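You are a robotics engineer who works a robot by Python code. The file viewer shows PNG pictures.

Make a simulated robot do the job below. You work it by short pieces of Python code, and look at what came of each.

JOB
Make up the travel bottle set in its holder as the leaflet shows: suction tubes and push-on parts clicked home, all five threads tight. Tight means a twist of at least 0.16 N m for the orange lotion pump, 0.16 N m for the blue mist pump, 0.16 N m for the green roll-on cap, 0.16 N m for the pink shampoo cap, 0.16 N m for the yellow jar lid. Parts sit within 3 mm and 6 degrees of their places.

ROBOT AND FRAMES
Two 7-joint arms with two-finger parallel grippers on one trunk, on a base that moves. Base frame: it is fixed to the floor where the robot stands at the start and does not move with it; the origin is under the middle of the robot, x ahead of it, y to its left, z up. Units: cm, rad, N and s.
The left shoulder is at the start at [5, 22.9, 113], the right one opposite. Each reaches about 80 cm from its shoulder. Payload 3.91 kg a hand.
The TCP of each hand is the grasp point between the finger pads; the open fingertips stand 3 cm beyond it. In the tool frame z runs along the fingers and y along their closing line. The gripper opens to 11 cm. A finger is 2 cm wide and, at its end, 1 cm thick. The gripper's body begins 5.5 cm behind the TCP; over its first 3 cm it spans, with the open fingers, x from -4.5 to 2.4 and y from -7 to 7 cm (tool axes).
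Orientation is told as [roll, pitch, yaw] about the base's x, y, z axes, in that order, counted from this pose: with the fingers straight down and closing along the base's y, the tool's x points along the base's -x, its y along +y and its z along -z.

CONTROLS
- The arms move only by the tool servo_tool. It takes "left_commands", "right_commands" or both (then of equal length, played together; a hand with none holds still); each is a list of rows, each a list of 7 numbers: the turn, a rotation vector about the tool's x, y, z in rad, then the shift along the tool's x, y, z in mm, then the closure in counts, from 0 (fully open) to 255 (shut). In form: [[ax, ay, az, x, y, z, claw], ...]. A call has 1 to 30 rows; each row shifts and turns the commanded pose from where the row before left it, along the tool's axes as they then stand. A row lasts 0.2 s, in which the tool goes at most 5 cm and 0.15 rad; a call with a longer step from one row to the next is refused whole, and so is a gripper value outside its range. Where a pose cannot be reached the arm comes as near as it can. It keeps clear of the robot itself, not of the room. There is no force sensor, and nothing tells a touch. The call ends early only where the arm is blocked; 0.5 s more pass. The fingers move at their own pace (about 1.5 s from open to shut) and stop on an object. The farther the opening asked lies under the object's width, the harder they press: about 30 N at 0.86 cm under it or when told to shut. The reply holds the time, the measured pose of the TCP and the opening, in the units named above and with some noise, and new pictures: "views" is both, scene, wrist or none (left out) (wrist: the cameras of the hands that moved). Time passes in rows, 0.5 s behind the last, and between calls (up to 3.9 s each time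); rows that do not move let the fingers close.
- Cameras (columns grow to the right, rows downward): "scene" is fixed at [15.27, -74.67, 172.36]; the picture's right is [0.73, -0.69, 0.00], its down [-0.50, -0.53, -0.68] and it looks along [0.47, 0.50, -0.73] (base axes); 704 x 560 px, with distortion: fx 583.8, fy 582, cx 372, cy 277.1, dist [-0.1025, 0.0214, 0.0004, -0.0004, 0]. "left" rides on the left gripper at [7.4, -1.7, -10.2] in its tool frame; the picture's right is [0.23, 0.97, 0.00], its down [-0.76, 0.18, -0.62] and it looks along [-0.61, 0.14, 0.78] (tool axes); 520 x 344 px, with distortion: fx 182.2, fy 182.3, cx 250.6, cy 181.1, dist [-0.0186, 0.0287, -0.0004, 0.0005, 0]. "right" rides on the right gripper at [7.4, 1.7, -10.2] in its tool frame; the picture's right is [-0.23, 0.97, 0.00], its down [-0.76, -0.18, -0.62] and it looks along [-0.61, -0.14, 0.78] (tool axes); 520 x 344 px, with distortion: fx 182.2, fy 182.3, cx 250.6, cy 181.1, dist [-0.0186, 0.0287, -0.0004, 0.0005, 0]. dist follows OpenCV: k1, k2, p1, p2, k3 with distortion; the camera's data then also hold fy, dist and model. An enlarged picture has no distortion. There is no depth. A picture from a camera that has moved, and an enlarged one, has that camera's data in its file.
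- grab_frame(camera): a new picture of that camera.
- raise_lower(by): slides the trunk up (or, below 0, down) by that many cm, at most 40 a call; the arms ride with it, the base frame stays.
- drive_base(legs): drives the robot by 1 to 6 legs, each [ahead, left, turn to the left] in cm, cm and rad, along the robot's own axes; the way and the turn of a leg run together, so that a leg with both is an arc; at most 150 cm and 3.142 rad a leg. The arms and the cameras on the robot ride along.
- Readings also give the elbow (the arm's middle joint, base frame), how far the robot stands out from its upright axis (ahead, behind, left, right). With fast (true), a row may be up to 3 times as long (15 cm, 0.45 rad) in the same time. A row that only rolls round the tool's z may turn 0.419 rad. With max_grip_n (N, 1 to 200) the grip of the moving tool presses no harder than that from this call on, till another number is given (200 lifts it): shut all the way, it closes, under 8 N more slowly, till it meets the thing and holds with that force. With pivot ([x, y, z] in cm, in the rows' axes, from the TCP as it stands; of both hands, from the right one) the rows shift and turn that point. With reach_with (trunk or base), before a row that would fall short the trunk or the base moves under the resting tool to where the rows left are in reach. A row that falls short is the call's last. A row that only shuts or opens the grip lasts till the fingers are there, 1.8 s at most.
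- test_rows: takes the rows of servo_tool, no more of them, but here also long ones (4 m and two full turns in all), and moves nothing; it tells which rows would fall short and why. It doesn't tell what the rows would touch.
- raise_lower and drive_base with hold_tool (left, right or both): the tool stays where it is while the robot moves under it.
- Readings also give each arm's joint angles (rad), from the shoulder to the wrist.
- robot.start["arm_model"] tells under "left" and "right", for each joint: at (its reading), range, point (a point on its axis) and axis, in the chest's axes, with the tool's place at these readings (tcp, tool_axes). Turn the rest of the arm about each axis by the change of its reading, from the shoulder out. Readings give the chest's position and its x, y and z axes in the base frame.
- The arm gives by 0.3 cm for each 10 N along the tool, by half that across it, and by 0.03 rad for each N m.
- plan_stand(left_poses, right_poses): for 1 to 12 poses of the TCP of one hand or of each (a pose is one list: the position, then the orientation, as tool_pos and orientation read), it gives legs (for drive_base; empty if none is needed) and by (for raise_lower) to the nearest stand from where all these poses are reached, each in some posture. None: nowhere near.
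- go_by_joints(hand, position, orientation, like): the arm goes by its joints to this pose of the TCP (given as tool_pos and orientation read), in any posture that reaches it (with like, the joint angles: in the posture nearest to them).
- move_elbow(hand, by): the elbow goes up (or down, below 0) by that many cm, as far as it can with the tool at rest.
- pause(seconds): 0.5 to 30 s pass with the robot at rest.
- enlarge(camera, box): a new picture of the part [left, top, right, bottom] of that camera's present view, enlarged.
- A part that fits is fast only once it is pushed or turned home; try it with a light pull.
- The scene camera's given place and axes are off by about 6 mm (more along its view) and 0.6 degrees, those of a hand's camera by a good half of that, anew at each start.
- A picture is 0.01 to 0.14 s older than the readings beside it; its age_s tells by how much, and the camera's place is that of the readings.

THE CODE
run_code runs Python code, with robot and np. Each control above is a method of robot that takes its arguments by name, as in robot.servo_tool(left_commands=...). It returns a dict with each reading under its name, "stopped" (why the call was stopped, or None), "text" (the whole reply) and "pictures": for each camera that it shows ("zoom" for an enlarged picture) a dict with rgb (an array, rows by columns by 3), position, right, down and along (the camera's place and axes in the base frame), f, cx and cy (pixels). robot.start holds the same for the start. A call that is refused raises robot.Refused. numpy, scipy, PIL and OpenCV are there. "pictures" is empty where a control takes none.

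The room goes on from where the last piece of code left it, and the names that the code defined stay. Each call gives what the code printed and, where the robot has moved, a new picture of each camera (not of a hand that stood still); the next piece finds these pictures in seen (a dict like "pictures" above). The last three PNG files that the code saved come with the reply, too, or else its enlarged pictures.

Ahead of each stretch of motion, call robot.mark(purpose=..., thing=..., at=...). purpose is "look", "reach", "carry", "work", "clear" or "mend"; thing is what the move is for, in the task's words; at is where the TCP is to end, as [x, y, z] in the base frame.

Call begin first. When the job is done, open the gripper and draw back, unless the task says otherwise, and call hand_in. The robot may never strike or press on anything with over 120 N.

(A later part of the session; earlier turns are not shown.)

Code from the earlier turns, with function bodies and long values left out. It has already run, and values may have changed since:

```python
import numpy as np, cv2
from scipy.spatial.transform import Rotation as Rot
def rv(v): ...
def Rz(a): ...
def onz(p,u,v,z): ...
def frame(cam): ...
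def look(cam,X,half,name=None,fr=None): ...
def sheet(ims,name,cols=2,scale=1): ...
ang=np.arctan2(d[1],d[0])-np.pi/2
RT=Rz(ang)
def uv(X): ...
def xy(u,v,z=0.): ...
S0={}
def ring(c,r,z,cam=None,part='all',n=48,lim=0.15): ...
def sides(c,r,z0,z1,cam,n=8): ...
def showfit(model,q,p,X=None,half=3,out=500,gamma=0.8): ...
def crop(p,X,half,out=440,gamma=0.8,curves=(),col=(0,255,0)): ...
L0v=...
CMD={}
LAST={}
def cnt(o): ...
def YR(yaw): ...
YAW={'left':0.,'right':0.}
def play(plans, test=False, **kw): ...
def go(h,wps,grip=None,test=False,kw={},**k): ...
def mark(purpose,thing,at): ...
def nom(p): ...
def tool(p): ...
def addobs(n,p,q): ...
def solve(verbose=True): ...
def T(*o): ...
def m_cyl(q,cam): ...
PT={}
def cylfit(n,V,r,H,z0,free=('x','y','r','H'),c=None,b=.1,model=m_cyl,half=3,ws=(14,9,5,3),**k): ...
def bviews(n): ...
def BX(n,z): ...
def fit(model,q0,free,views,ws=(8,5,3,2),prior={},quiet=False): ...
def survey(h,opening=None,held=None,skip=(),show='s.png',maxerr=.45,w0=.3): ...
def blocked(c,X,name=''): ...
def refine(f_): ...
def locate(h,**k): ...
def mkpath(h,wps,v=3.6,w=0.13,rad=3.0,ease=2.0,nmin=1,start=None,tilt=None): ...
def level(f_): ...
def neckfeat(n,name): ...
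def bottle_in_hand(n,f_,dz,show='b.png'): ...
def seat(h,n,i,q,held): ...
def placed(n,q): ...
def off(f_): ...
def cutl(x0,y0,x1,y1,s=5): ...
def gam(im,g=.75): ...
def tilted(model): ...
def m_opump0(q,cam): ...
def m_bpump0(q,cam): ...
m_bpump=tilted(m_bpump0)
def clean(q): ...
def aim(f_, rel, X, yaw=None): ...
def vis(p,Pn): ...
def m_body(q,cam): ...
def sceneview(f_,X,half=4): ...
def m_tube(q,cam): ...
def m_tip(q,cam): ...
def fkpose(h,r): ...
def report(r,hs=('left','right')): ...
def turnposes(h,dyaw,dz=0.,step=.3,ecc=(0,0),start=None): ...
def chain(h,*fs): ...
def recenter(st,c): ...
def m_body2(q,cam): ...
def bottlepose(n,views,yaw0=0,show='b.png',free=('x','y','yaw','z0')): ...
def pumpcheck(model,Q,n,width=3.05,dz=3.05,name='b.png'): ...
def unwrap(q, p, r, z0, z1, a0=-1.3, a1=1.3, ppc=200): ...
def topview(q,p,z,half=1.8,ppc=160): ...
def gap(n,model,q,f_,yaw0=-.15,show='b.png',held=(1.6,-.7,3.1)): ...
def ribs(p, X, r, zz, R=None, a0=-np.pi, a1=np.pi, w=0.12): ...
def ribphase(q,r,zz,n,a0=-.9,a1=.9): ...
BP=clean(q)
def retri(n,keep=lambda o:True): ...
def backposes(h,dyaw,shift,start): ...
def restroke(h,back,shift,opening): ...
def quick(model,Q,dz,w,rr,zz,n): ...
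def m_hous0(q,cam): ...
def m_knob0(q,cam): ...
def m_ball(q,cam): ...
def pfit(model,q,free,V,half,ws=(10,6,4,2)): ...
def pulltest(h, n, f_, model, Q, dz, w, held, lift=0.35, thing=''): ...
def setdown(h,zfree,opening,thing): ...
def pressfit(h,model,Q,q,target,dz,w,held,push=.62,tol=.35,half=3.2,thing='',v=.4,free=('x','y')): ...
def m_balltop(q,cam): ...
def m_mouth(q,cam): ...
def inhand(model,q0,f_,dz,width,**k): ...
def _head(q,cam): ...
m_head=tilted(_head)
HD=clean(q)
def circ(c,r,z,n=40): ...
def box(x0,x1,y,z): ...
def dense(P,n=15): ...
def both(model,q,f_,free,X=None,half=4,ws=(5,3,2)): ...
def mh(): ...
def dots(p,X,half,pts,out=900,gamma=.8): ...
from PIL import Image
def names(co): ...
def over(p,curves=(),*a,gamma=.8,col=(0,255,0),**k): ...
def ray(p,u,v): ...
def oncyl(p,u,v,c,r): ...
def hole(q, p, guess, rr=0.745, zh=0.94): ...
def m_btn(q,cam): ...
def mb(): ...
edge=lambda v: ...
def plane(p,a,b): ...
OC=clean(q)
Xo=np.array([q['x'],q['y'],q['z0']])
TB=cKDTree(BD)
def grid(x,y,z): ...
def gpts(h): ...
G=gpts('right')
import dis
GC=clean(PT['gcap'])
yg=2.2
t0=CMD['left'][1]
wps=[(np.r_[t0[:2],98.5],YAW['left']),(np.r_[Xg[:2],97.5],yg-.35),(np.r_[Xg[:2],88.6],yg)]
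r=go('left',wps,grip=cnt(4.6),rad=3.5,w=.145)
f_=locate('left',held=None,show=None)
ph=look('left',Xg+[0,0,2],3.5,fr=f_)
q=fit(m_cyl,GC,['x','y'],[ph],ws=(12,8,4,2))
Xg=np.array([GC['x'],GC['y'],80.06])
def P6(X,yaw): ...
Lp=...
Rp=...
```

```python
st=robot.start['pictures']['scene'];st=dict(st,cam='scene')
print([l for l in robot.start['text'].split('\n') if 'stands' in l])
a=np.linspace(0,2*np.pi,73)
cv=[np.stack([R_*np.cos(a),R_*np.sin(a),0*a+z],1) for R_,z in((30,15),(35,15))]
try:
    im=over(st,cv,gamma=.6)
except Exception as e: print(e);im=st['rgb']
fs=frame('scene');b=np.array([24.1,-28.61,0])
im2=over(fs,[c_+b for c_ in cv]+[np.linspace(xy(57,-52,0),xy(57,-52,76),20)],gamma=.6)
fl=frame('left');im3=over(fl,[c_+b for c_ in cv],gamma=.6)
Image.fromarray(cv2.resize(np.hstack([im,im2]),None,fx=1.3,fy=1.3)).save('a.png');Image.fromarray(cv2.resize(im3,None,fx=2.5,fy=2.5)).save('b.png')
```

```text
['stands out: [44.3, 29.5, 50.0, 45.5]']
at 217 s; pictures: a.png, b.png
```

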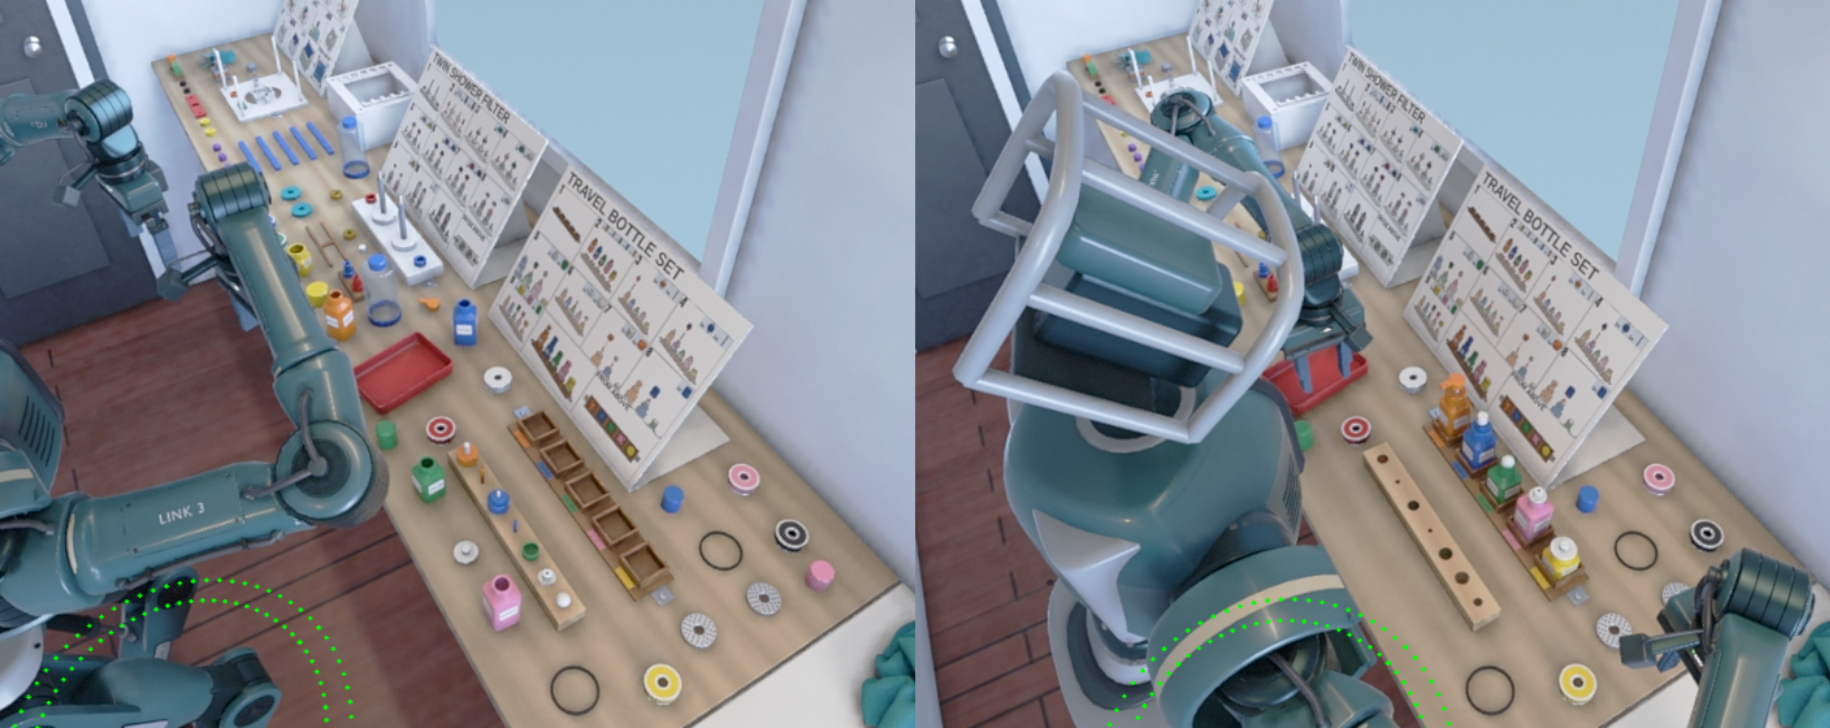

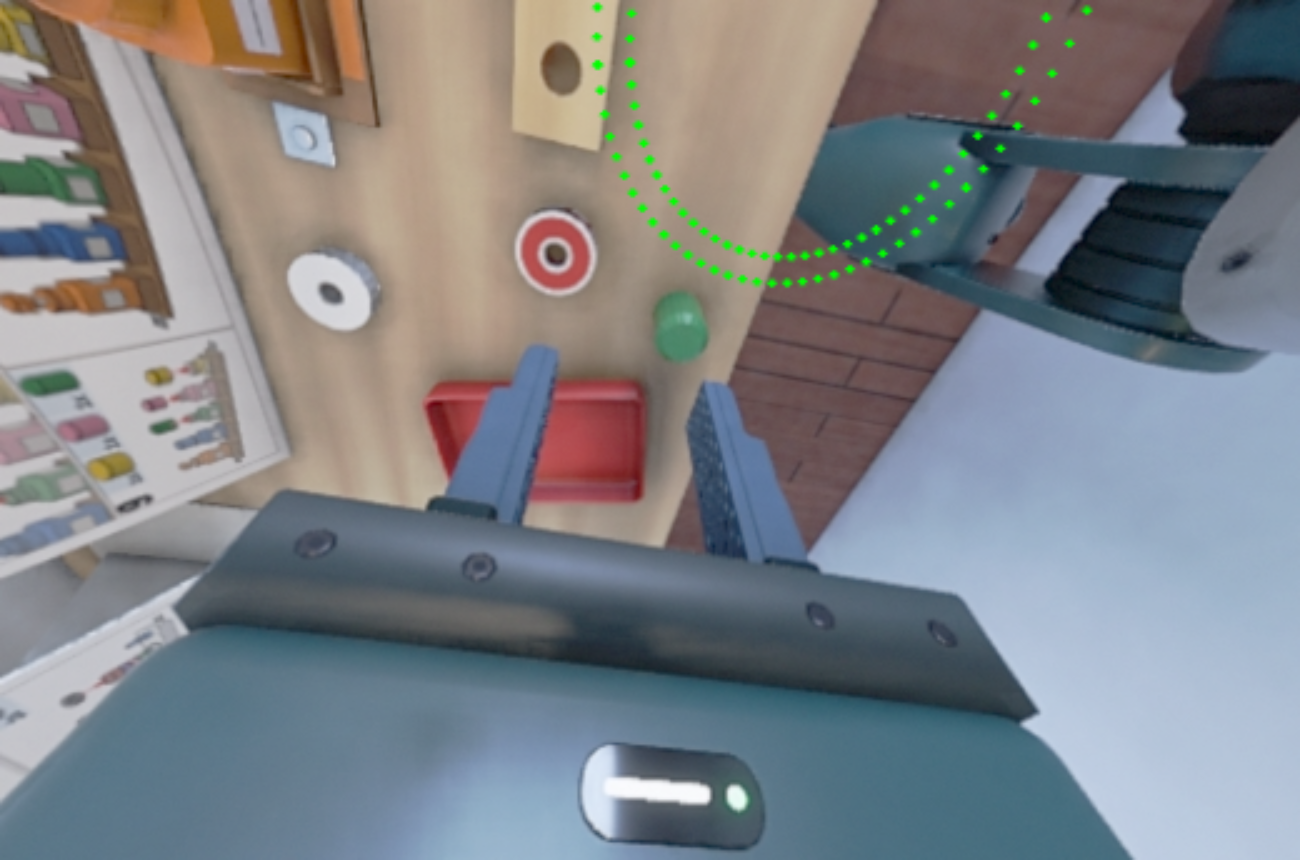

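```python
for z in(25,35,45):
    print(z,'knees',onz(st,281/1.3,690/1.3,z).round(1),onz(st,262/1.3,725/1.3,z).round(1),onz(st,235/1.3,650/1.3,z).round(1),onz(st,195/1.3,575/1.3,z).round(1))
am=robot.start['arm_model']['left'];Pn=np.array(am['point']);print(np.round(am['range'],2).tolist());print(Pn.round(1).tolist(),am['tcp'])
def wristd(h,q):
    am=robot.start['arm_model'][h];Pn=np.array(am['point'],float);Ax=np.array(am['axis'],float);W=Pn[5].copy()
    d=q-am['at'][3];W=Pn[3]+Rot.from_rotvec(Ax[3]*d).apply(W-Pn[3]);return np.linalg.norm(W-Pn[1])
print([(q_,round(wristd('left',q_),1)) for q_ in(0,.3,.5,.7,1,2.4,2.51,2.6)],'wrist-tcp',np.linalg.norm(Pn[5]-am['tcp']))
TG={'left':[(53.75,-.92,83.8),(53.75,-.92,90),(74.43,-23.8,92),(56.1,34.7,83.7),(74.4,-37,88.3),(74.4,-37,93)],'right':[(84,-33,84),(74.5,-17.2,96),(93.7,-50.2,83.7),(93.7,-50.2,92),(74.5,-30.5,92)]}
for du,dv,th in[(0,0,0),(-1.2,-5,.22),(-1.5,-6,.24),(-1,-4,.2),(-1.5,-4,.24)]:
    b=np.array([30.35+du,-21.8+dv,113.1]);out=[]
    for h,s in(('left',1),('right',-1)):
        sh=b+Rz(th)@[Pn[1][0],s*Pn[1][1],Pn[1][2]]
        out.append([round(float(np.linalg.norm(np.array(t_)+[0,0,np.linalg.norm(Pn[5]-am['tcp'])]-sh)),1) for t_ in TG[h]])
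    print(du,dv,th,out,'leg in robot frame',(Rz(-th)@(np.array([57,-52,113.1])-b)).round(1)[:2])
```

```text
25 knees [22.5 -9.8 25. ] [ 16.5 -12.7  25. ] [20.1  3.  25. ] [22.4 22.9 25. ]
35 knees [ 22.  -14.2  35. ] [ 16.4 -17.   35. ] [19.8 -2.3 35. ] [21.9 16.3 35. ]
45 knees [ 21.5 -18.7  45. ] [ 16.3 -21.2  45. ] [19.5 -7.6 45. ] [21.4  9.6 45. ]
[[-1.15, 2.97], [-0.4, 2.57], [-2.57, 2.57], [0.03, 2.51], [-2.86, 2.86], [-2.01, 2.01], [-3.0, 3.0]]
[[5.0, 16.5, 0.0], [5.0, 22.9, 0.0], [11.3, 29.5, 1.8], [27.2, 43.6, 6.6], [31.8, 35.6, 10.0], [38.0, 17.1, 15.8], [38.0, 17.0, 10.3]] [38.01, 17.05, -3.17]
[(0, np.float64(61.0)), (0.3, np.float64(60.9)), (0.5, np.float64(60.1)), (0.7, np.float64(58.7)), (1, np.float64(55.4)), (2.4, np.float64(25.9)), (2.51, np.float64(22.8)), (2.6, np.float64(20.2))] wrist-tcp 19.000026315771247
0 0 0 [[21.2, 19.0, 46.4, 40.8, 54.9, 54.6], [51.0, 47.9, 59.5, 58.6, 41.7]] leg in robot frame [ 26.6 -30.2]
-1.2 -5 0.22 [[26.9, 25.2, 49.8, 47.8, 56.8, 56.5], [48.5, 47.1, 55.7, 54.8, 39.6]] leg in robot frame [ 21.7 -30.7]
-1.5 -6 0.24 [[27.7, 26.0, 50.1, 49.1, 56.8, 56.5], [48.6, 47.5, 55.5, 54.6, 39.9]] leg in robot frame [ 21.6 -30.2]
-1 -4 0.2 [[26.2, 24.4, 49.6, 46.7, 56.8, 56.6], [48.5, 46.7, 56.0, 55.0, 39.5]] leg in robot frame [ 21.9 -31.2]
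-1.5 -4 0.24 [[27.5, 25.9, 50.9, 47.5, 58.0, 57.7], [48.0, 46.2, 55.6, 54.7, 39.0]] leg in robot frame [ 21.1 -32.1]
at 217 s; pictures: none, as the robot has not moved
```

```python
mark('reach','green roll-on cap',np.r_[Xg[:2],83.76])
r=robot.drive_base(legs=[[-1.45,-4.17,.21]])
print(r['stopped'],r['robot x, y, heading'],uv(np.r_[r['robot x, y, heading'][:2],0]).round(2),r['robot x, y, heading'][2]-ang)
def resync(h,r):
    y=r[h+'_orientation'][2]-ang
    CMD[h]=(YR(y),np.array(r[h+'_tool_pos'],float));YAW[h]=y
for h in('left','right'): resync(h,r)
report(r)
print(np.round(YR(0.3)@np.linalg.inv(Rz(ang+.3)@np.diag([-1.,1,-1])),3))
f_=locate('left',held=None,show=None);fr=locate('right',held=None,show=None)
```

```text
None [21.76, -32.36, -0.043] [ 29.08 -25.98   0.  ] 0.2068083103902904
t 218.3  left: cmd [52.0, -2.49, 97.69] yaw 1.754 | fk-cmd [0.02, -0.07, 0.01] mrad [1.0, 1.0, 0.0] | read-cmd [0.0, 0.0, 0.0] mrad [1.0, 2.0, 0.0] | open 4.58 q7 -0.117 chest z 113.31
t 218.3  right: cmd [76.06, -55.17, 98.94] yaw 0.061 | fk-cmd [-0.0, -0.03, -0.02] mrad [1.0, 1.0, -2.0] | read-cmd [0.0, 0.0, 0.0] mrad [1.0, 1.0, -0.0] | open 5.25 q7 -2.414 chest z 113.31
[[ 1. -0.  0.]
 [-0.  1.  0.]
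 [ 0.  0.  1.]]
left marks: ['redsp', 'whsp']
  left true uvz [52.078, -2.538, 97.7] true-cmd [0.078, -0.046, 0.01] rot mrad [1.2, 1.2, -1.8] tilt mrad [-1.2, 1.2] yaw 1.7520 corr [0.17, -0.13, 0.06] sd [0.02, 0.03, 0.06]
right marks: ['ysp', 'sieve1', 'lab3', 'lab4']
  right true uvz [76.065, -55.19, 98.95] true-cmd [0.005, -0.021, 0.01] rot mrad [0.5, -0.6, 0.0] tilt mrad [0.6, 0.5] yaw 0.0608 corr [0.04, -0.01, 0.07] sd [0.03, 0.02, 0.04]
at 218 s; pictures: scene, right, left, 1276_zoom.png, 1277_zoom.png, 1278_zoom.png
```

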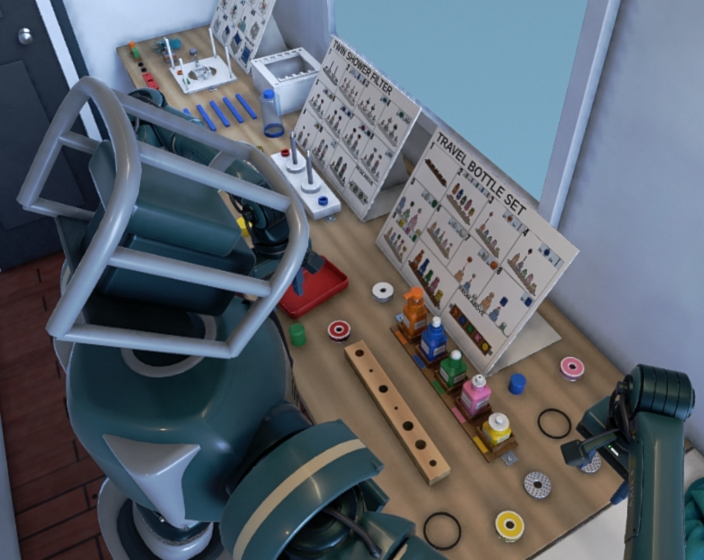

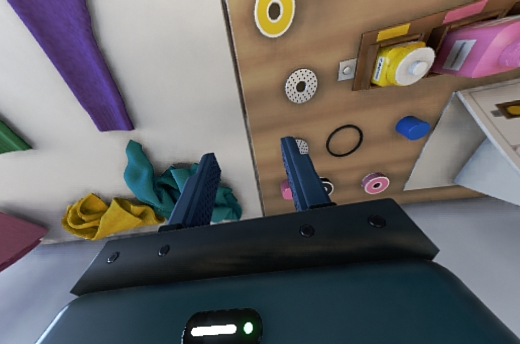

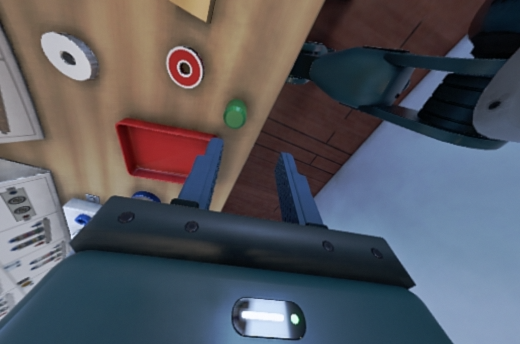

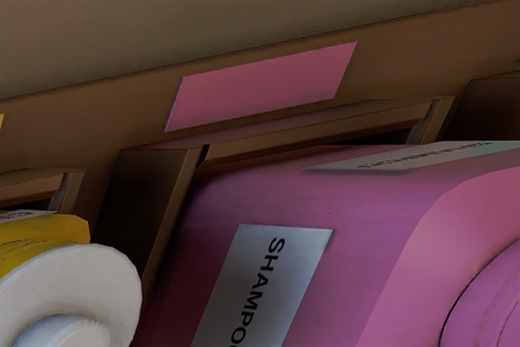

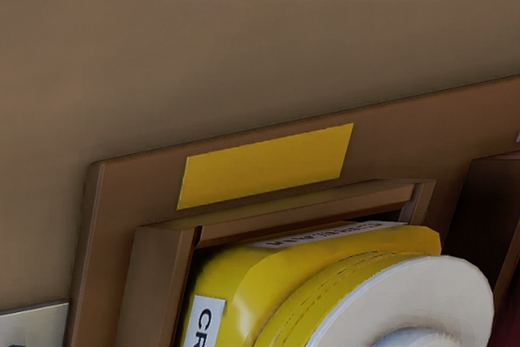

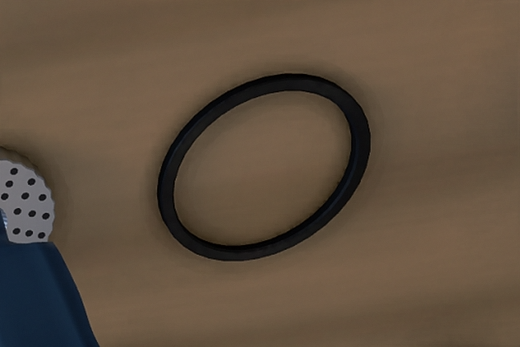

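```python
import io,contextlib
def reachable(plans):
    b=io.StringIO()
    with contextlib.redirect_stdout(b): play(plans,test=True)
    ok='every row is in reach' in b.getvalue() and 'fall short' not in b.getvalue()
    if not ok: print('NOT MOVED:',b.getvalue())
    return ok
def okplay(plans):
    assert reachable(plans);return play(plans)
def okgo(h,wps,grip=None,**k): return okplay({h:(mkpath(h,wps,**k),grip)})
yg=2.4
tg=aim(f_,np.array([0,0,3.7]),Xg,yaw=yg)
mark('reach','green roll-on cap',tg)
r=okgo('left',[(tg+[0,0,9],yg-.2),(tg+[0,0,4.2],yg)],grip=cnt(4.6),rad=2,w=.14,v=2.8)
f_=locate('left',held=None,show=None)
ph=look('left',Xg+[0,0,2],3.5,fr=f_);nom(ph);ph['hide']=(4.6,None)
q=fit(m_cyl,GC,['x','y'],[ph],ws=(12,8,4,2));ps2=sceneview(f_,Xg+[0,0,2],4)
q=fit(m_cyl,clean(q),['x','y','r','H','b'],[ph,ps2,S0['gcap']],ws=(4,3,2));print(uv([q['x'],q['y'],q['z0']]))
sheet([showfit(m_cyl,q,ph,half=3.5,out=600),showfit(m_cyl,q,ps2,half=3.5,out=600)],'b.png',2)
```

```text
t 220.1  left: cmd [53.68, -0.88, 87.95] yaw 2.400 | fk-cmd [0.12, 0.0, 0.06] mrad [5.0, 2.0, 5.0] | read-cmd [-0.01, -0.17, -0.06] mrad [6.0, 3.0, 5.0] | open 4.58 q7 0.499 chest z 113.28
left marks: ['redsp']
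  left true uvz [53.774, -0.959, 87.95] true-cmd [0.093, -0.083, 0.0] rot mrad [3.1, 2.8, 2.8] tilt mrad [-2.8, 3.1] yaw 2.4028 corr [0.05, -0.06, -0.0] sd [0.01, 0.02, 0.09]
{'x': 51.833, 'y': -14.187, '_err': 0.411, '_n': 69.0}
{'x': 51.837, 'y': -14.174, 'r': 1.545, 'H': 3.881, 'b': 0.4, '_err': 0.223, '_n': 180.0}
[53.73 -0.92 80.06]
at 220 s; pictures: scene, left, b.png
```

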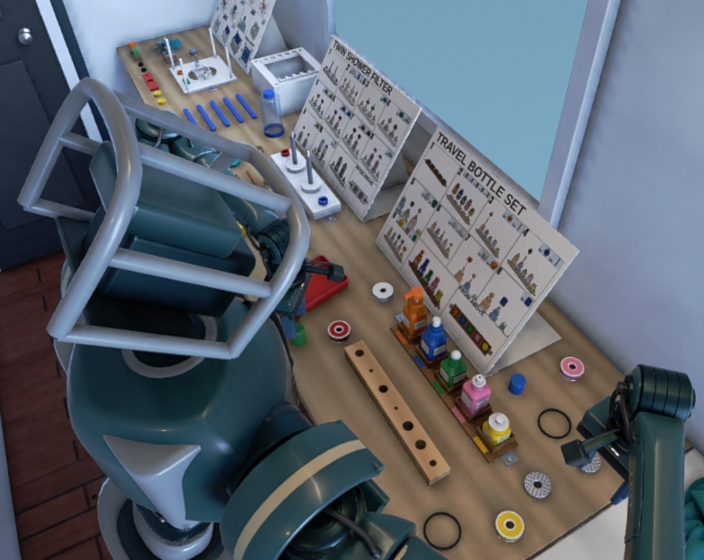

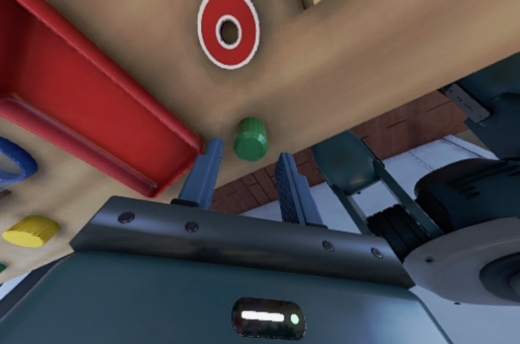

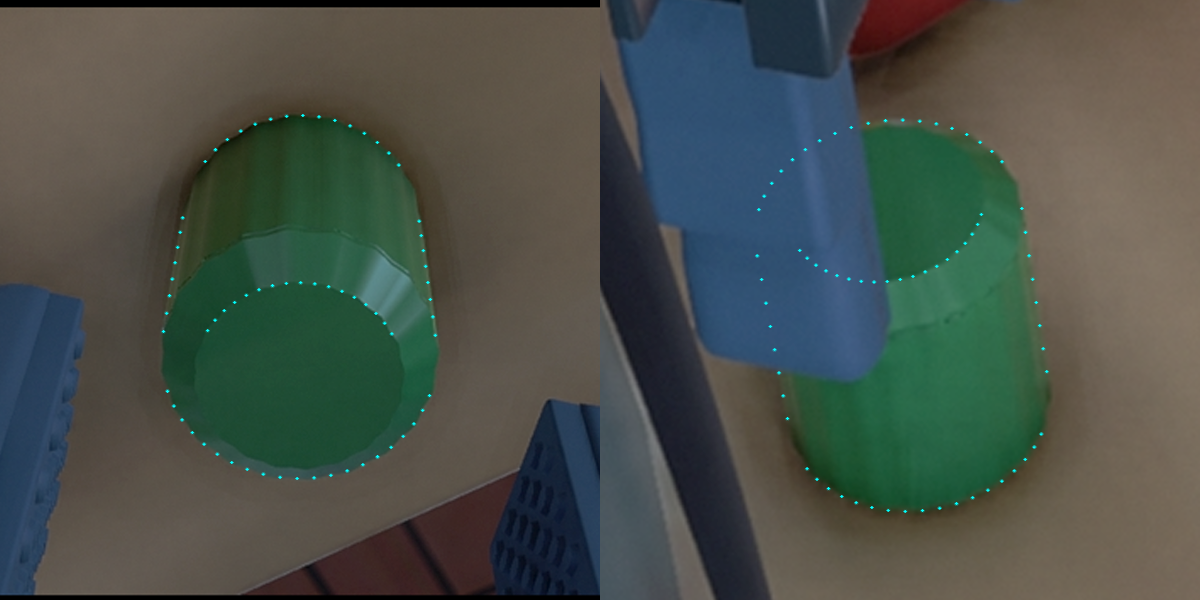

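```python
GC=clean(q);Xg=np.array([GC['x'],GC['y'],80.06])
tg=aim(f_,np.array([0,0,3.7]),Xg)
mark('reach','green roll-on cap',tg)
ps=mkpath('left',[(tg+[0,0,3],None),(tg,None)],v=1.6,rad=.5,ease=1)
r=okplay({'left':(ps+[ps[-1]]*2,[cnt(4.3)]*(len(ps)+1)+[255])})
HG=(1.62,-.3,3.8)
fL=locate('left',held=HG,show=None)
qg=inhand(m_cyl,GC,fL,3.7,3.09,half=3.4,show=None)
yo=np.radians(-72);TO=np.radians(15)*(Rz(ang)@[np.cos(yo+np.pi/2),np.sin(yo+np.pi/2),0])
Ro=rv(TO)@YR(yo);print('tool z',uv(Ro[:,2]))
relO=Ro.T@np.array([0,0,-2.15])+[0,0,2.05];print(relO)
tgo=Xo-Ro@relO-off(fr)
def clearance(h,ps):
    G=np.concatenate(list(gpts(h).values()));out=[]
    for R_,t_,_ in ps: out.append(TB.query((G@R_.T+t_)@RT)[0].min())
    return np.round(out,1).tolist()
print(np.allclose(uv(tgo),tgo@RT))
wps=[(tgo+xy(0,-6,9),yo),(tgo+[0,0,3.6],yo)]
ps=mkpath('right',wps,rad=2.5,w=.11,v=3.2,tilt=TO);print(clearance('right',ps));print([np.r_[uv(p[1]),p[2]].round(1).tolist() for p in ps])
print(reachable({'right':(ps+[(Ro,tgo,yo)],cnt(4.4))}))
```

```text
t 222.0  left: cmd [53.65, -0.85, 83.76] yaw 2.400 | fk-cmd [0.07, 0.04, 0.05] mrad [4.0, 2.0, 3.0] | read-cmd [-0.0, -0.05, 0.13] mrad [6.0, 3.0, 5.0] | open 3.03 q7 0.518 chest z 113.28
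left marks: ['redsp']
  left true uvz [53.711, -0.83, 83.615] true-cmd [0.062, 0.018, -0.145] rot mrad [4.5, 3.9, 0.9] tilt mrad [-3.9, 4.5] yaw 2.4009 corr [0.12, -0.06, 0.0] sd [0.01, 0.01, 0.09]
{'x': 51.882, 'y': -14.151, 'z0': 79.946, '_err': 0.338, '_n': 47.0}
  part uvz [53.77, -0.886, 79.946] in tool [0.103, 0.004, 3.668]
tool z [-0.08  0.25 -0.97]
[-0.56  0.    4.13]
True
[25.3, 24.1, 22.5, 21.0, 19.7, 18.3, 16.7, 15.0, 13.4, 11.9, 10.5, 9.3, 8.1, 6.2, 4.2, 3.0, 2.7]
[[76.2, -54.8, 98.8, 0.0], [76.7, -53.8, 98.5, -0.0], [77.3, -52.4, 98.0, -0.1], [78.0, -51.0, 97.6, -0.2], [78.6, -49.6, 97.1, -0.4], [79.3, -48.2, 96.7, -0.5], [79.9, -46.8, 96.2, -0.6], [80.5, -45.4, 95.8, -0.7], [81.2, -43.9, 95.3, -0.8], [81.8, -42.5, 94.9, -0.9], [82.5, -41.1, 94.4, -1.0], [83.1, -39.7, 94.0, -1.1], [83.7, -38.1, 93.3, -1.2], [84.2, -35.8, 91.8, -1.3], [84.2, -33.5, 89.8, -1.3], [84.2, -31.9, 88.3, -1.3], [84.2, -31.3, 87.8, -1.3]]
True
at 222 s; pictures: scene, left, 1291_zoom.png, 1292_zoom.png
```

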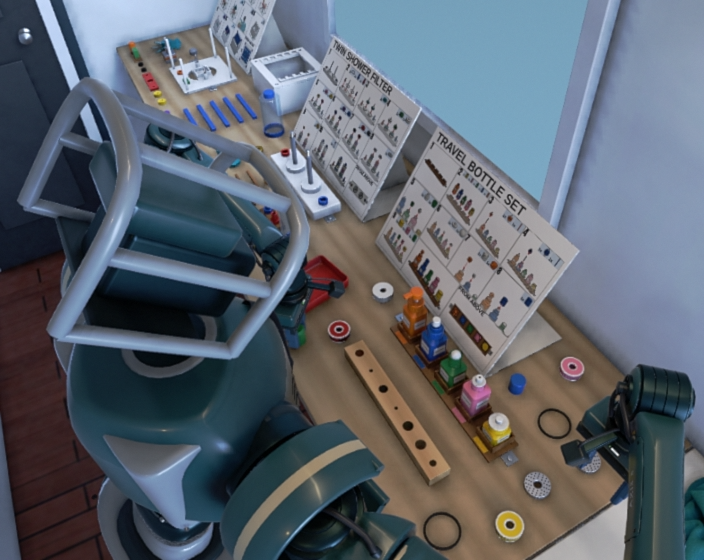

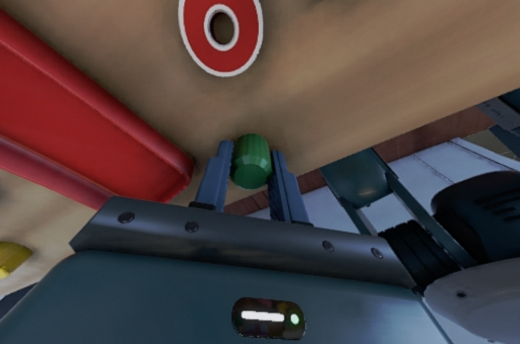

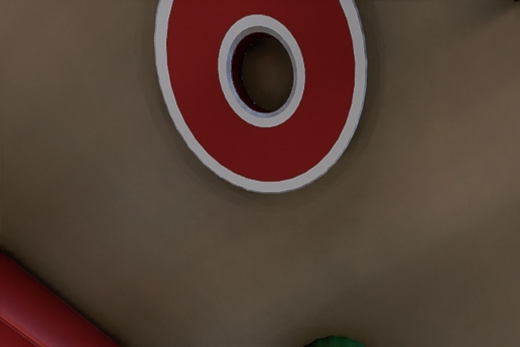

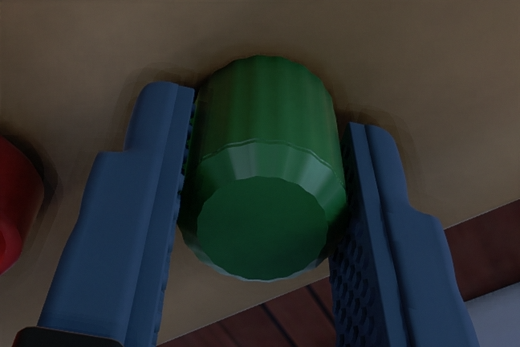

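```python
LAST['hand']='right'
mark('reach','blue overcap',tgo)
r=okplay({'right':(ps,cnt(4.4))})
f_=locate('right',held=None,show=None)
ph=look('right',Xo+[0,0,1.5],3.5,fr=f_);nom(ph);ph['hide']=(4.4,None)
q=fit(m_cyl,OC,['x','y'],[ph],ws=(12,8,4,2));print(uv([q['x'],q['y'],q['z0']]))
sheet([showfit(m_cyl,q,ph,half=3.5,out=700),crop(sceneview(f_,xy(85,-28,94),12),xy(85,-28,94),12,out=700)],'b.png',2)
```

```text
t 225.8  right: cmd [84.2, -31.31, 87.78] yaw -1.257 | fk-cmd [0.07, -0.14, 0.02] mrad [-2.0, 2.0, 0.0] | read-cmd [0.04, 0.02, 0.07] mrad [-2.0, 3.0, 1.0] | open 4.44 q7 -0.949 chest z 113.44
right marks: ['oring']
  right true uvz [84.094, -31.28, 87.804] true-cmd [-0.107, 0.032, 0.025] rot mrad [0.0, 1.7, 4.6] tilt mrad [-82.8, 245.8] yaw -1.2525 corr [-0.05, 0.01, 0.06] sd [0.09, 0.05, 0.07]
{'x': 73.596, 'y': -50.666, '_err': 0.144, '_n': 67.0}
[ 83.84 -30.9   80.06]
at 226 s; pictures: scene, right, b.png
```

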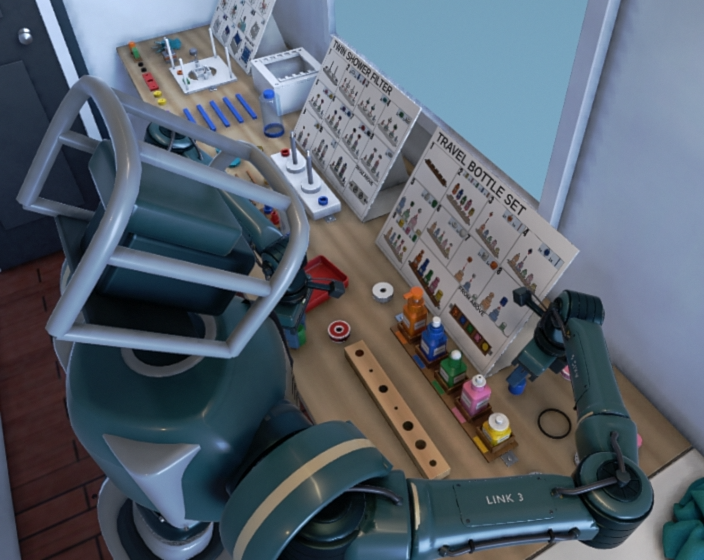

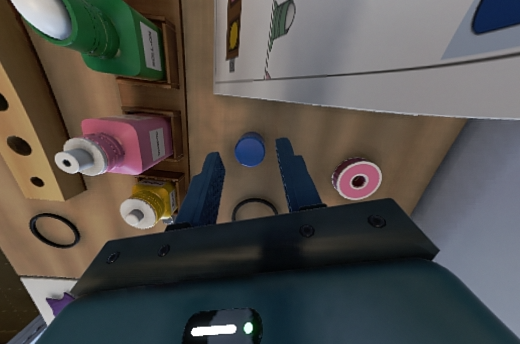

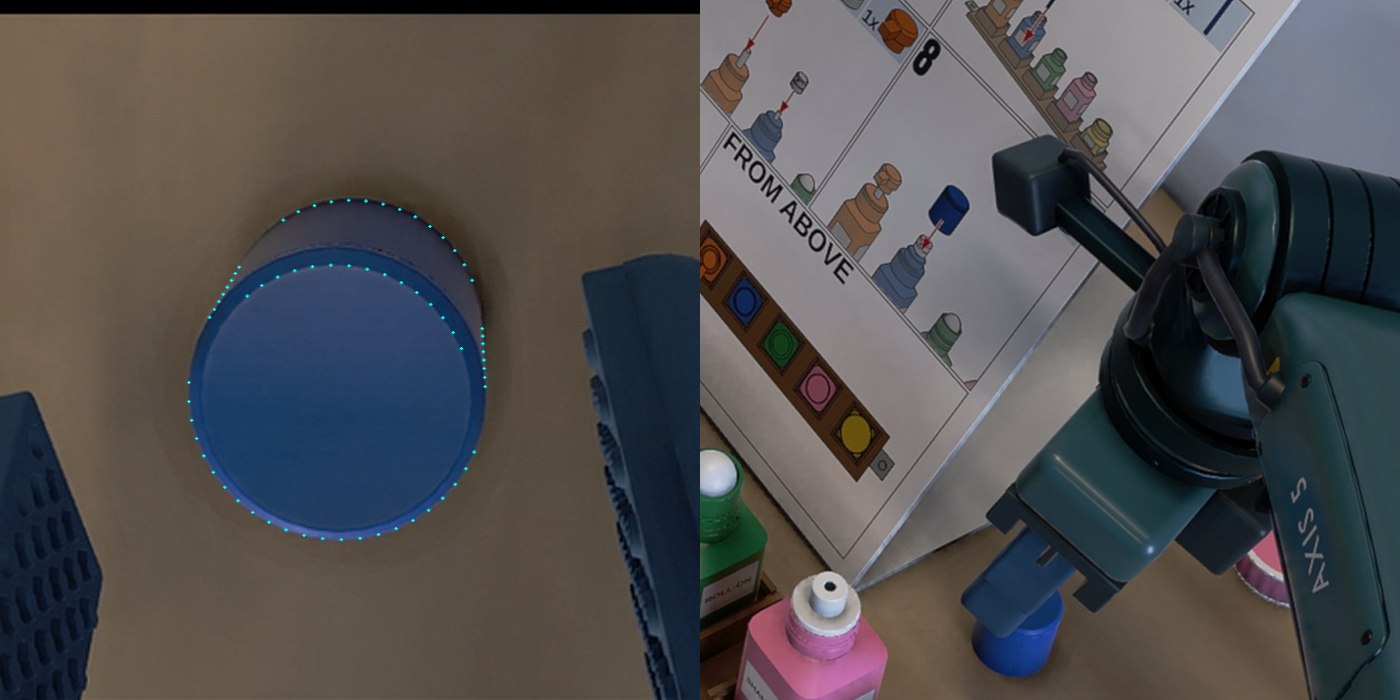

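```python
Xo2=np.array([q['x'],q['y'],q['z0']])
tg=aim(f_,relO,Xo2);print(uv(tg))
mark('reach','blue overcap',tg)
ps=mkpath('right',[(tg+[0,0,2],None),(tg,None)],v=1.4,rad=.5,ease=1);print(clearance('right',ps))
r=okplay({'right':(ps+[ps[-1]]*2,[cnt(4.1)]*(len(ps)+1)+[255])})
HO=(1.9,.6,4.6)
f_=locate('right',held=HO,show=None)
def held(model,Q,f_,rel,w,free=('x','y'),half=3,ws=(6,4,2)):
    R_,t_=tool(f_);X=t_+R_@rel;p=look(f_['cam'],X+[0,0,Q['H']/2],half,fr=f_);nom(p);p['hide']=(w,None)
    q=fit(model,dict(Q,x=X[0],y=X[1],z0=X[2]),list(free),[p],ws=ws,quiet=True);q['_X']=np.array([q['x'],q['y'],q['z0']]);q['_rel']=R_.T@(q['_X']-t_);q['_p']=p
    print('  held: uvz',uv(q['_X']).round(3).tolist(),'rel',q['_rel'].round(3).tolist(),'err',round(q['_err'],2));return q
q=held(m_cyl,OC,f_,relO,2.86)
q2=both(m_cyl,q,f_,('x','y','z0'))
sheet([showfit(m_cyl,q,q['_p'],half=3,out=600),showfit(m_cyl,q2,q2['_s'],half=3,out=600)],'b.png',2)
```

```text
[ 84.12 -31.43  84.17]
[2.8, 2.5, 1.9, 1.7]
t 227.7  right: cmd [84.12, -31.43, 84.17] yaw -1.257 | fk-cmd [0.03, 0.01, 0.13] mrad [-1.0, 2.0, 2.0] | read-cmd [0.03, -0.04, 0.18] mrad [-2.0, 3.0, 3.0] | open 2.74 q7 -0.976 chest z 113.32
right marks: []
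  right true uvz [84.149, -31.439, 84.155] true-cmd [0.032, -0.004, -0.011] rot mrad [-4.5, 3.2, 3.3] tilt mrad [-83.8, 241.6] yaw -1.2545 corr [0.0, 0.0, 0.0] sd [0.09, 0.09, 0.09]
  held: uvz [83.977, -30.953, 80.023] rel [-0.558, 0.007, 4.126] err 0.22
  both: uvz [83.976, -30.96, 80.0] rel [-0.57, 0.003, 4.147] yaw 0.0 tilt 0 0 err 0.16
at 228 s; pictures: scene, right, b.png
```

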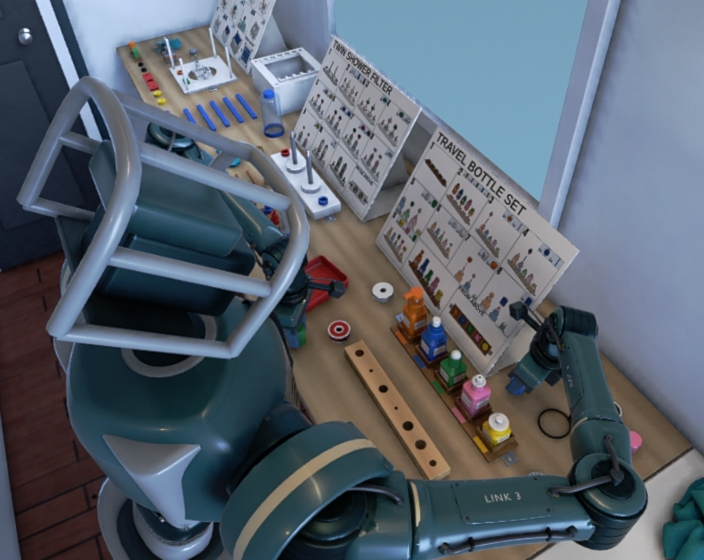

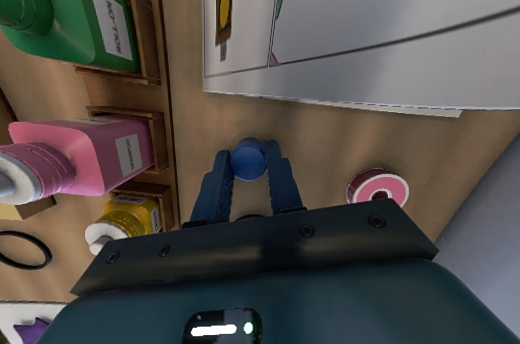

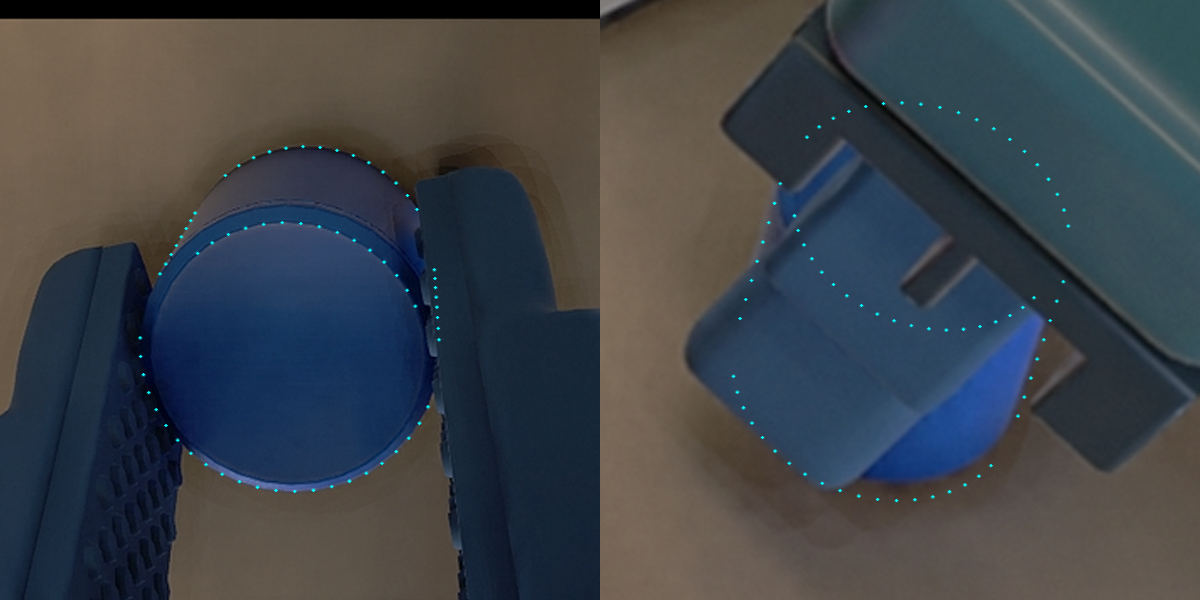

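```python
relO=q['_rel'].copy();t0=CMD['right'][1]
cp=xy(74.49,-17.26,87.54)
tg=cp+[0,0,6.0]-CMD['right'][0]@relO
wps=[(np.r_[t0[:2],92]+xy(-.5,-.3),None),(xy(79.5,-27,99.5),None),(tg+[0,0,1.2],None),(tg,None)]
ps=mkpath('right',wps,rad=3,v=3.2);print(clearance('right',ps));print([uv(p[1]+p[0]@relO).round(1).tolist() for p in ps])
mark('carry','blue overcap',tg-[0,0,4.3])
r=okplay({'right':(ps,None)})
f_=locate('right',held=HO,show=None)
q=held(m_cyl,OC,f_,relO,2.86)
ph=look('right',cp+[0,0,2],3.5,fr=f_);ph['hide']=(2.86,HO);nom(ph);ps2=sceneview(f_,cp+[0,0,4],6)
o=fit(m_bpump,dict(BP,x=cp[0],y=cp[1],z0=cp[2]),['x','y'],[ph],ws=(6,4,2));print(uv([o['x'],o['y'],o['z0']]))
sheet([showfit(m_bpump,o,ph,half=3.5,out=600),showfit(m_cyl,q,q['_p'],half=3,out=600),showfit(m_bpump,o,ps2,X=cp+[0,0,4],half=6,out=600)],'b.png',3)
```

```text
[2.1, 2.9, 2.3, 2.0, 3.3, 4.9, 6.0, 7.3, 8.4, 9.1, 8.7]
[[83.9, -31.0, 80.8], [83.8, -31.0, 83.2], [83.5, -31.1, 86.3], [82.7, -30.3, 89.2], [81.4, -28.8, 91.6], [80.0, -27.2, 94.0], [78.5, -24.8, 95.2], [77.0, -22.1, 95.1], [75.6, -19.3, 94.9], [74.5, -17.3, 94.3], [74.5, -17.3, 93.5]]
t 230.5  right: cmd [74.65, -17.77, 97.67] yaw -1.257 | fk-cmd [0.04, 0.04, 0.02] mrad [-1.0, 3.0, 1.0] | read-cmd [0.02, 0.06, 0.01] mrad [-2.0, 3.0, 3.0] | open 2.74 q7 -0.475 chest z 113.13
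right marks: []
  right true uvz [74.832, -17.821, 97.547] true-cmd [0.184, -0.056, -0.123] rot mrad [-2.9, 4.1, 4.4] tilt mrad [-85.0, 243.0] yaw -1.2536 corr [0.0, 0.0, 0.0] sd [0.09, 0.09, 0.09]
  held: uvz [74.658, -17.332, 93.417] rel [-0.562, 0.009, 4.125] err 0.28
{'x': 67.911, 'y': -35.14, '_err': 9.0, '_n': 0.0}
[ 74.49 -17.26  87.54]
at 231 s; pictures: scene, right, b.png
```

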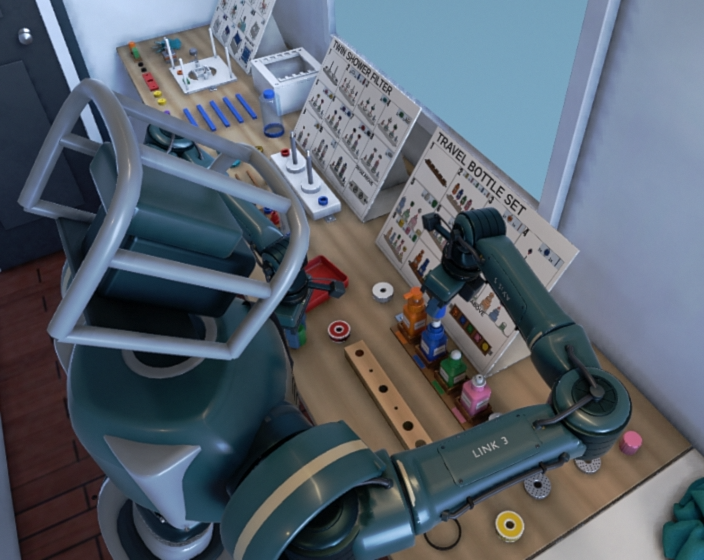

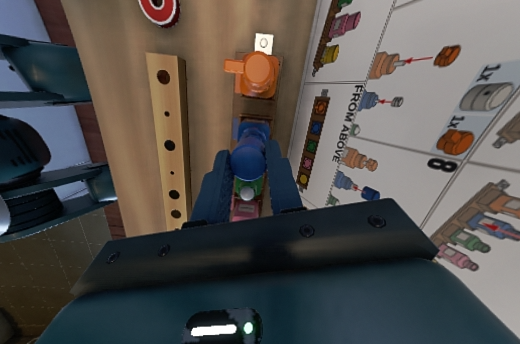

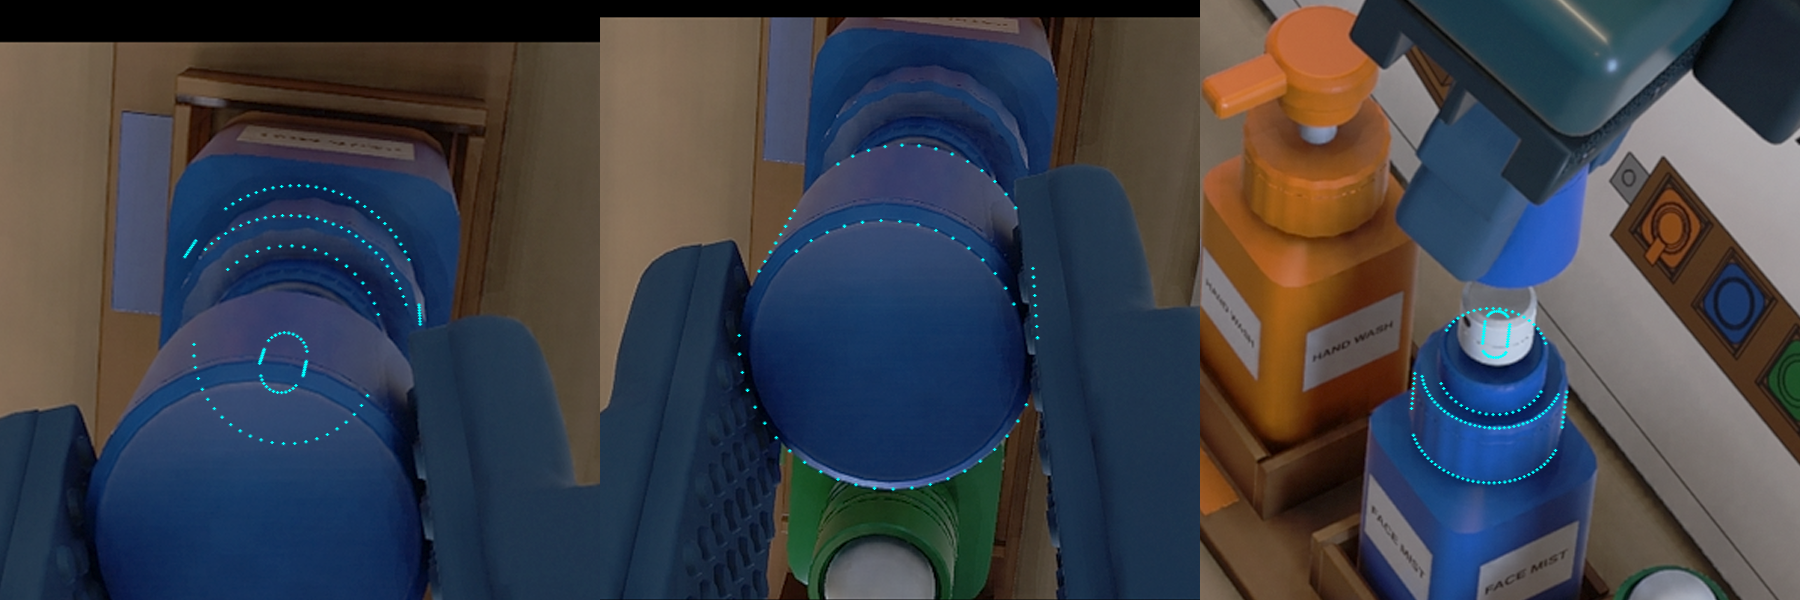

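```python
def occl(model,cyls):
    def m(q,cam):
        out=[]
        for Pn,T,k in model(q,cam):
            k=k.copy()
            for (x,y,z0,r_,H) in cyls:
                for z in np.linspace(z0,z0+H,7):
                    s=(z-Pn[:,2])/(cam[2]-Pn[:,2]);Q=Pn+s[:,None]*(cam-Pn)
                    k&=~((s>0.001)&(np.hypot(Q[:,0]-x,Q[:,1]-y)<r_))
            out.append((Pn,T,k))
        return out
    return m
def m_collar(q,cam):
    c=(q['x'],q['y']);z0=q['z0']
    return [ring(c,1.53,z0,cam,'near',lim=.2),ring(c,1.52,z0+1.66,cam,'near',lim=.2),ring(c,1.086,z0+1.67,cam,'near',lim=.2),sides(c,1.547,z0+.2,z0+1.45,cam)]
def pumpcheck(f_,q):
    cyl=[(q['x'],q['y'],q['z0'],1.52,2.95)]
    ph=look('right',cp+[0,0,1.5],3.5,fr=f_);ph['hide']=(2.86,None);nom(ph)
    o=fit(occl(m_collar,cyl),dict(x=cp[0],y=cp[1],z0=cp[2]),['x','y'],[ph],ws=(14,10,6,3,2));d=np.array([o['x'],o['y'],o['z0']])-cp
    print('pump seen at',uv(cp+d).round(3),'=> pose error',uv(-d).round(3))
    return o,ph,d
o,ph,d=pumpcheck(f_,q)
co=xy(74.41,-10.6,91.17);p0=look('right',co,4,fr=f_);nom(p0)
h0=fit(m_head,dict(HD,x=co[0],y=co[1],z0=co[2],yaw=ang+np.pi),['x','y','yaw'],[p0],ws=(14,8,4,2));print('orange head',uv([h0['x'],h0['y'],h0['z0']]).round(2),np.degrees(h0['yaw']-ang))
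qs=dict(clean(q),x=q['x']-d[0],y=q['y']-d[1]);print('cap then at',uv([qs['x'],qs['y'],qs['z0']]).round(3))
sheet([showfit(occl(m_collar,[(q['x'],q['y'],q['z0'],1.52,2.95)]),o,ph,X=cp+[0,0,1.5],half=2.5,out=600),showfit(m_head,h0,p0,half=3.5,out=600),showfit(m_cyl,qs,ps2,X=cp+[0,0,5.5],half=3,out=600)],'b.png',3)
```

```text
{'x': 67.965, 'y': -35.288, '_err': 0.338, '_n': 53.0}
pump seen at [ 74.58 -17.39  87.54] => pose error [-0.09  0.13  0.  ]
{'x': 69.561, 'y': -28.869, 'yaw': 2.871, '_err': 0.179, '_n': 78.0}
orange head [ 74.54 -10.78  91.17] 178.8209851149329
cap then at [ 74.57 -17.2   93.42]
at 231 s; pictures: b.png
```

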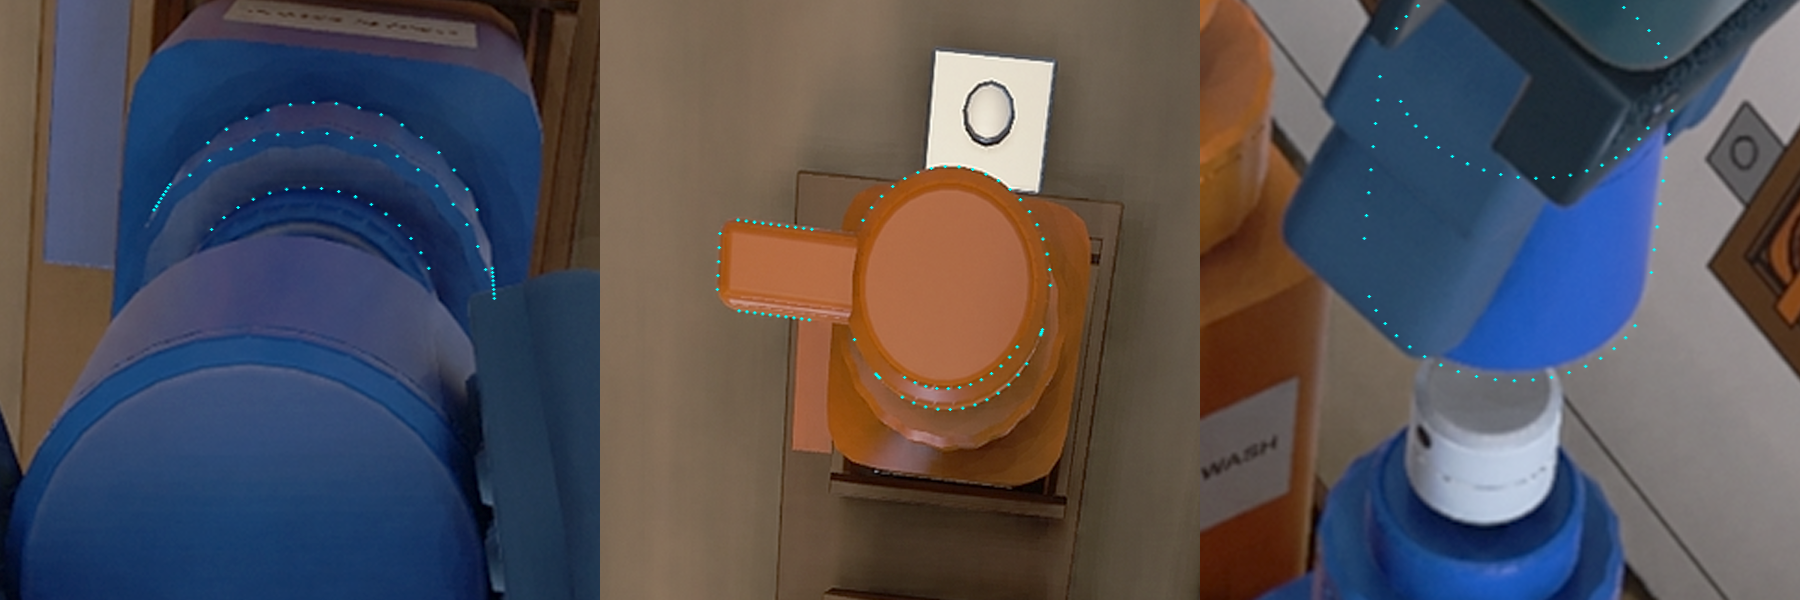

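```python
tg=CMD['right'][1]+xy(-.07,-.08,-3.2)
mark('carry','blue overcap',tg)
r=okgo('right',[(tg+[0,0,2.2],None),(tg,None)],v=1.0,rad=.4,ease=1)
def m_low(q,cam):
    c=(q['x'],q['y']);a=ring(c,1.429,q['z0'],cam,'near',lim=.15);b=sides(c,1.429,q['z0']+.1,q['z0']+1.9,cam,n=10)
    return [a,b]
def mo():
    f_=locate('right',held=(1.45,1.,4.2),show=None)
    q=held(m_cyl,OC,f_,relO,2.86);o,ph,d=pumpcheck(f_,q)
    s=sceneview(f_,cp+[0,0,3],4)
    X=q['_X']-d;X[2]=(CMD['right'][1]+CMD['right'][0]@relO)[2] if False else X[2]
    qs=dict(OC,x=X[0],y=X[1],z0=X[2]);q3=fit(m_low,qs,['z0'],[s],ws=(8,5,3,2),quiet=True)
    print('cap - pump',uv(X-cp).round(3),'z by the scene camera',round(q3['z0'],3),'above collar top',round(q3['z0']-cp[2]-1.669,3),'give',round(q3['z0']-(CMD['right'][1]+CMD['right'][0]@relO)[2],3))
    sheet([showfit(occl(m_collar,[(q['x'],q['y'],q['z0'],1.52,2.95)]),o,ph,X=cp+[0,0,1.5],half=2.5,out=600),showfit(m_low,q3,s,X=cp+[0,0,2.5],half=3,out=600),showfit(m_collar,dict(x=cp[0],y=cp[1],z0=cp[2]),s,X=cp+[0,0,2.5],half=3,out=600)],'b.png',3)
    return f_,q,X,q3
f_,q,X,q3=mo()
```

```text
t 231.8  right: cmd [74.58, -17.85, 94.47] yaw -1.257 | fk-cmd [0.03, 0.05, 0.04] mrad [-4.0, 2.0, 3.0] | read-cmd [0.03, 0.03, 0.13] mrad [-2.0, 3.0, 3.0] | open 2.74 q7 -0.478 chest z 113.13
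right marks: []
  right true uvz [74.648, -17.937, 94.489] true-cmd [0.071, -0.091, 0.019] rot mrad [-1.3, 2.4, 4.2] tilt mrad [-83.3, 244.5] yaw -1.2532 corr [0.0, 0.0, 0.0] sd [0.09, 0.09, 0.09]
  held: uvz [74.479, -17.442, 90.359] rel [-0.562, 0.005, 4.125] err 0.35
{'x': 67.845, 'y': -35.24, '_err': 0.27, '_n': 32.0}
pump seen at [ 74.45 -17.37  87.54] => pose error [0.04 0.11 0.  ]
cap - pump [ 0.03 -0.07  2.82] z by the scene camera 90.359 above collar top 1.15 give 0.019
at 232 s; pictures: scene, right, b.png
```

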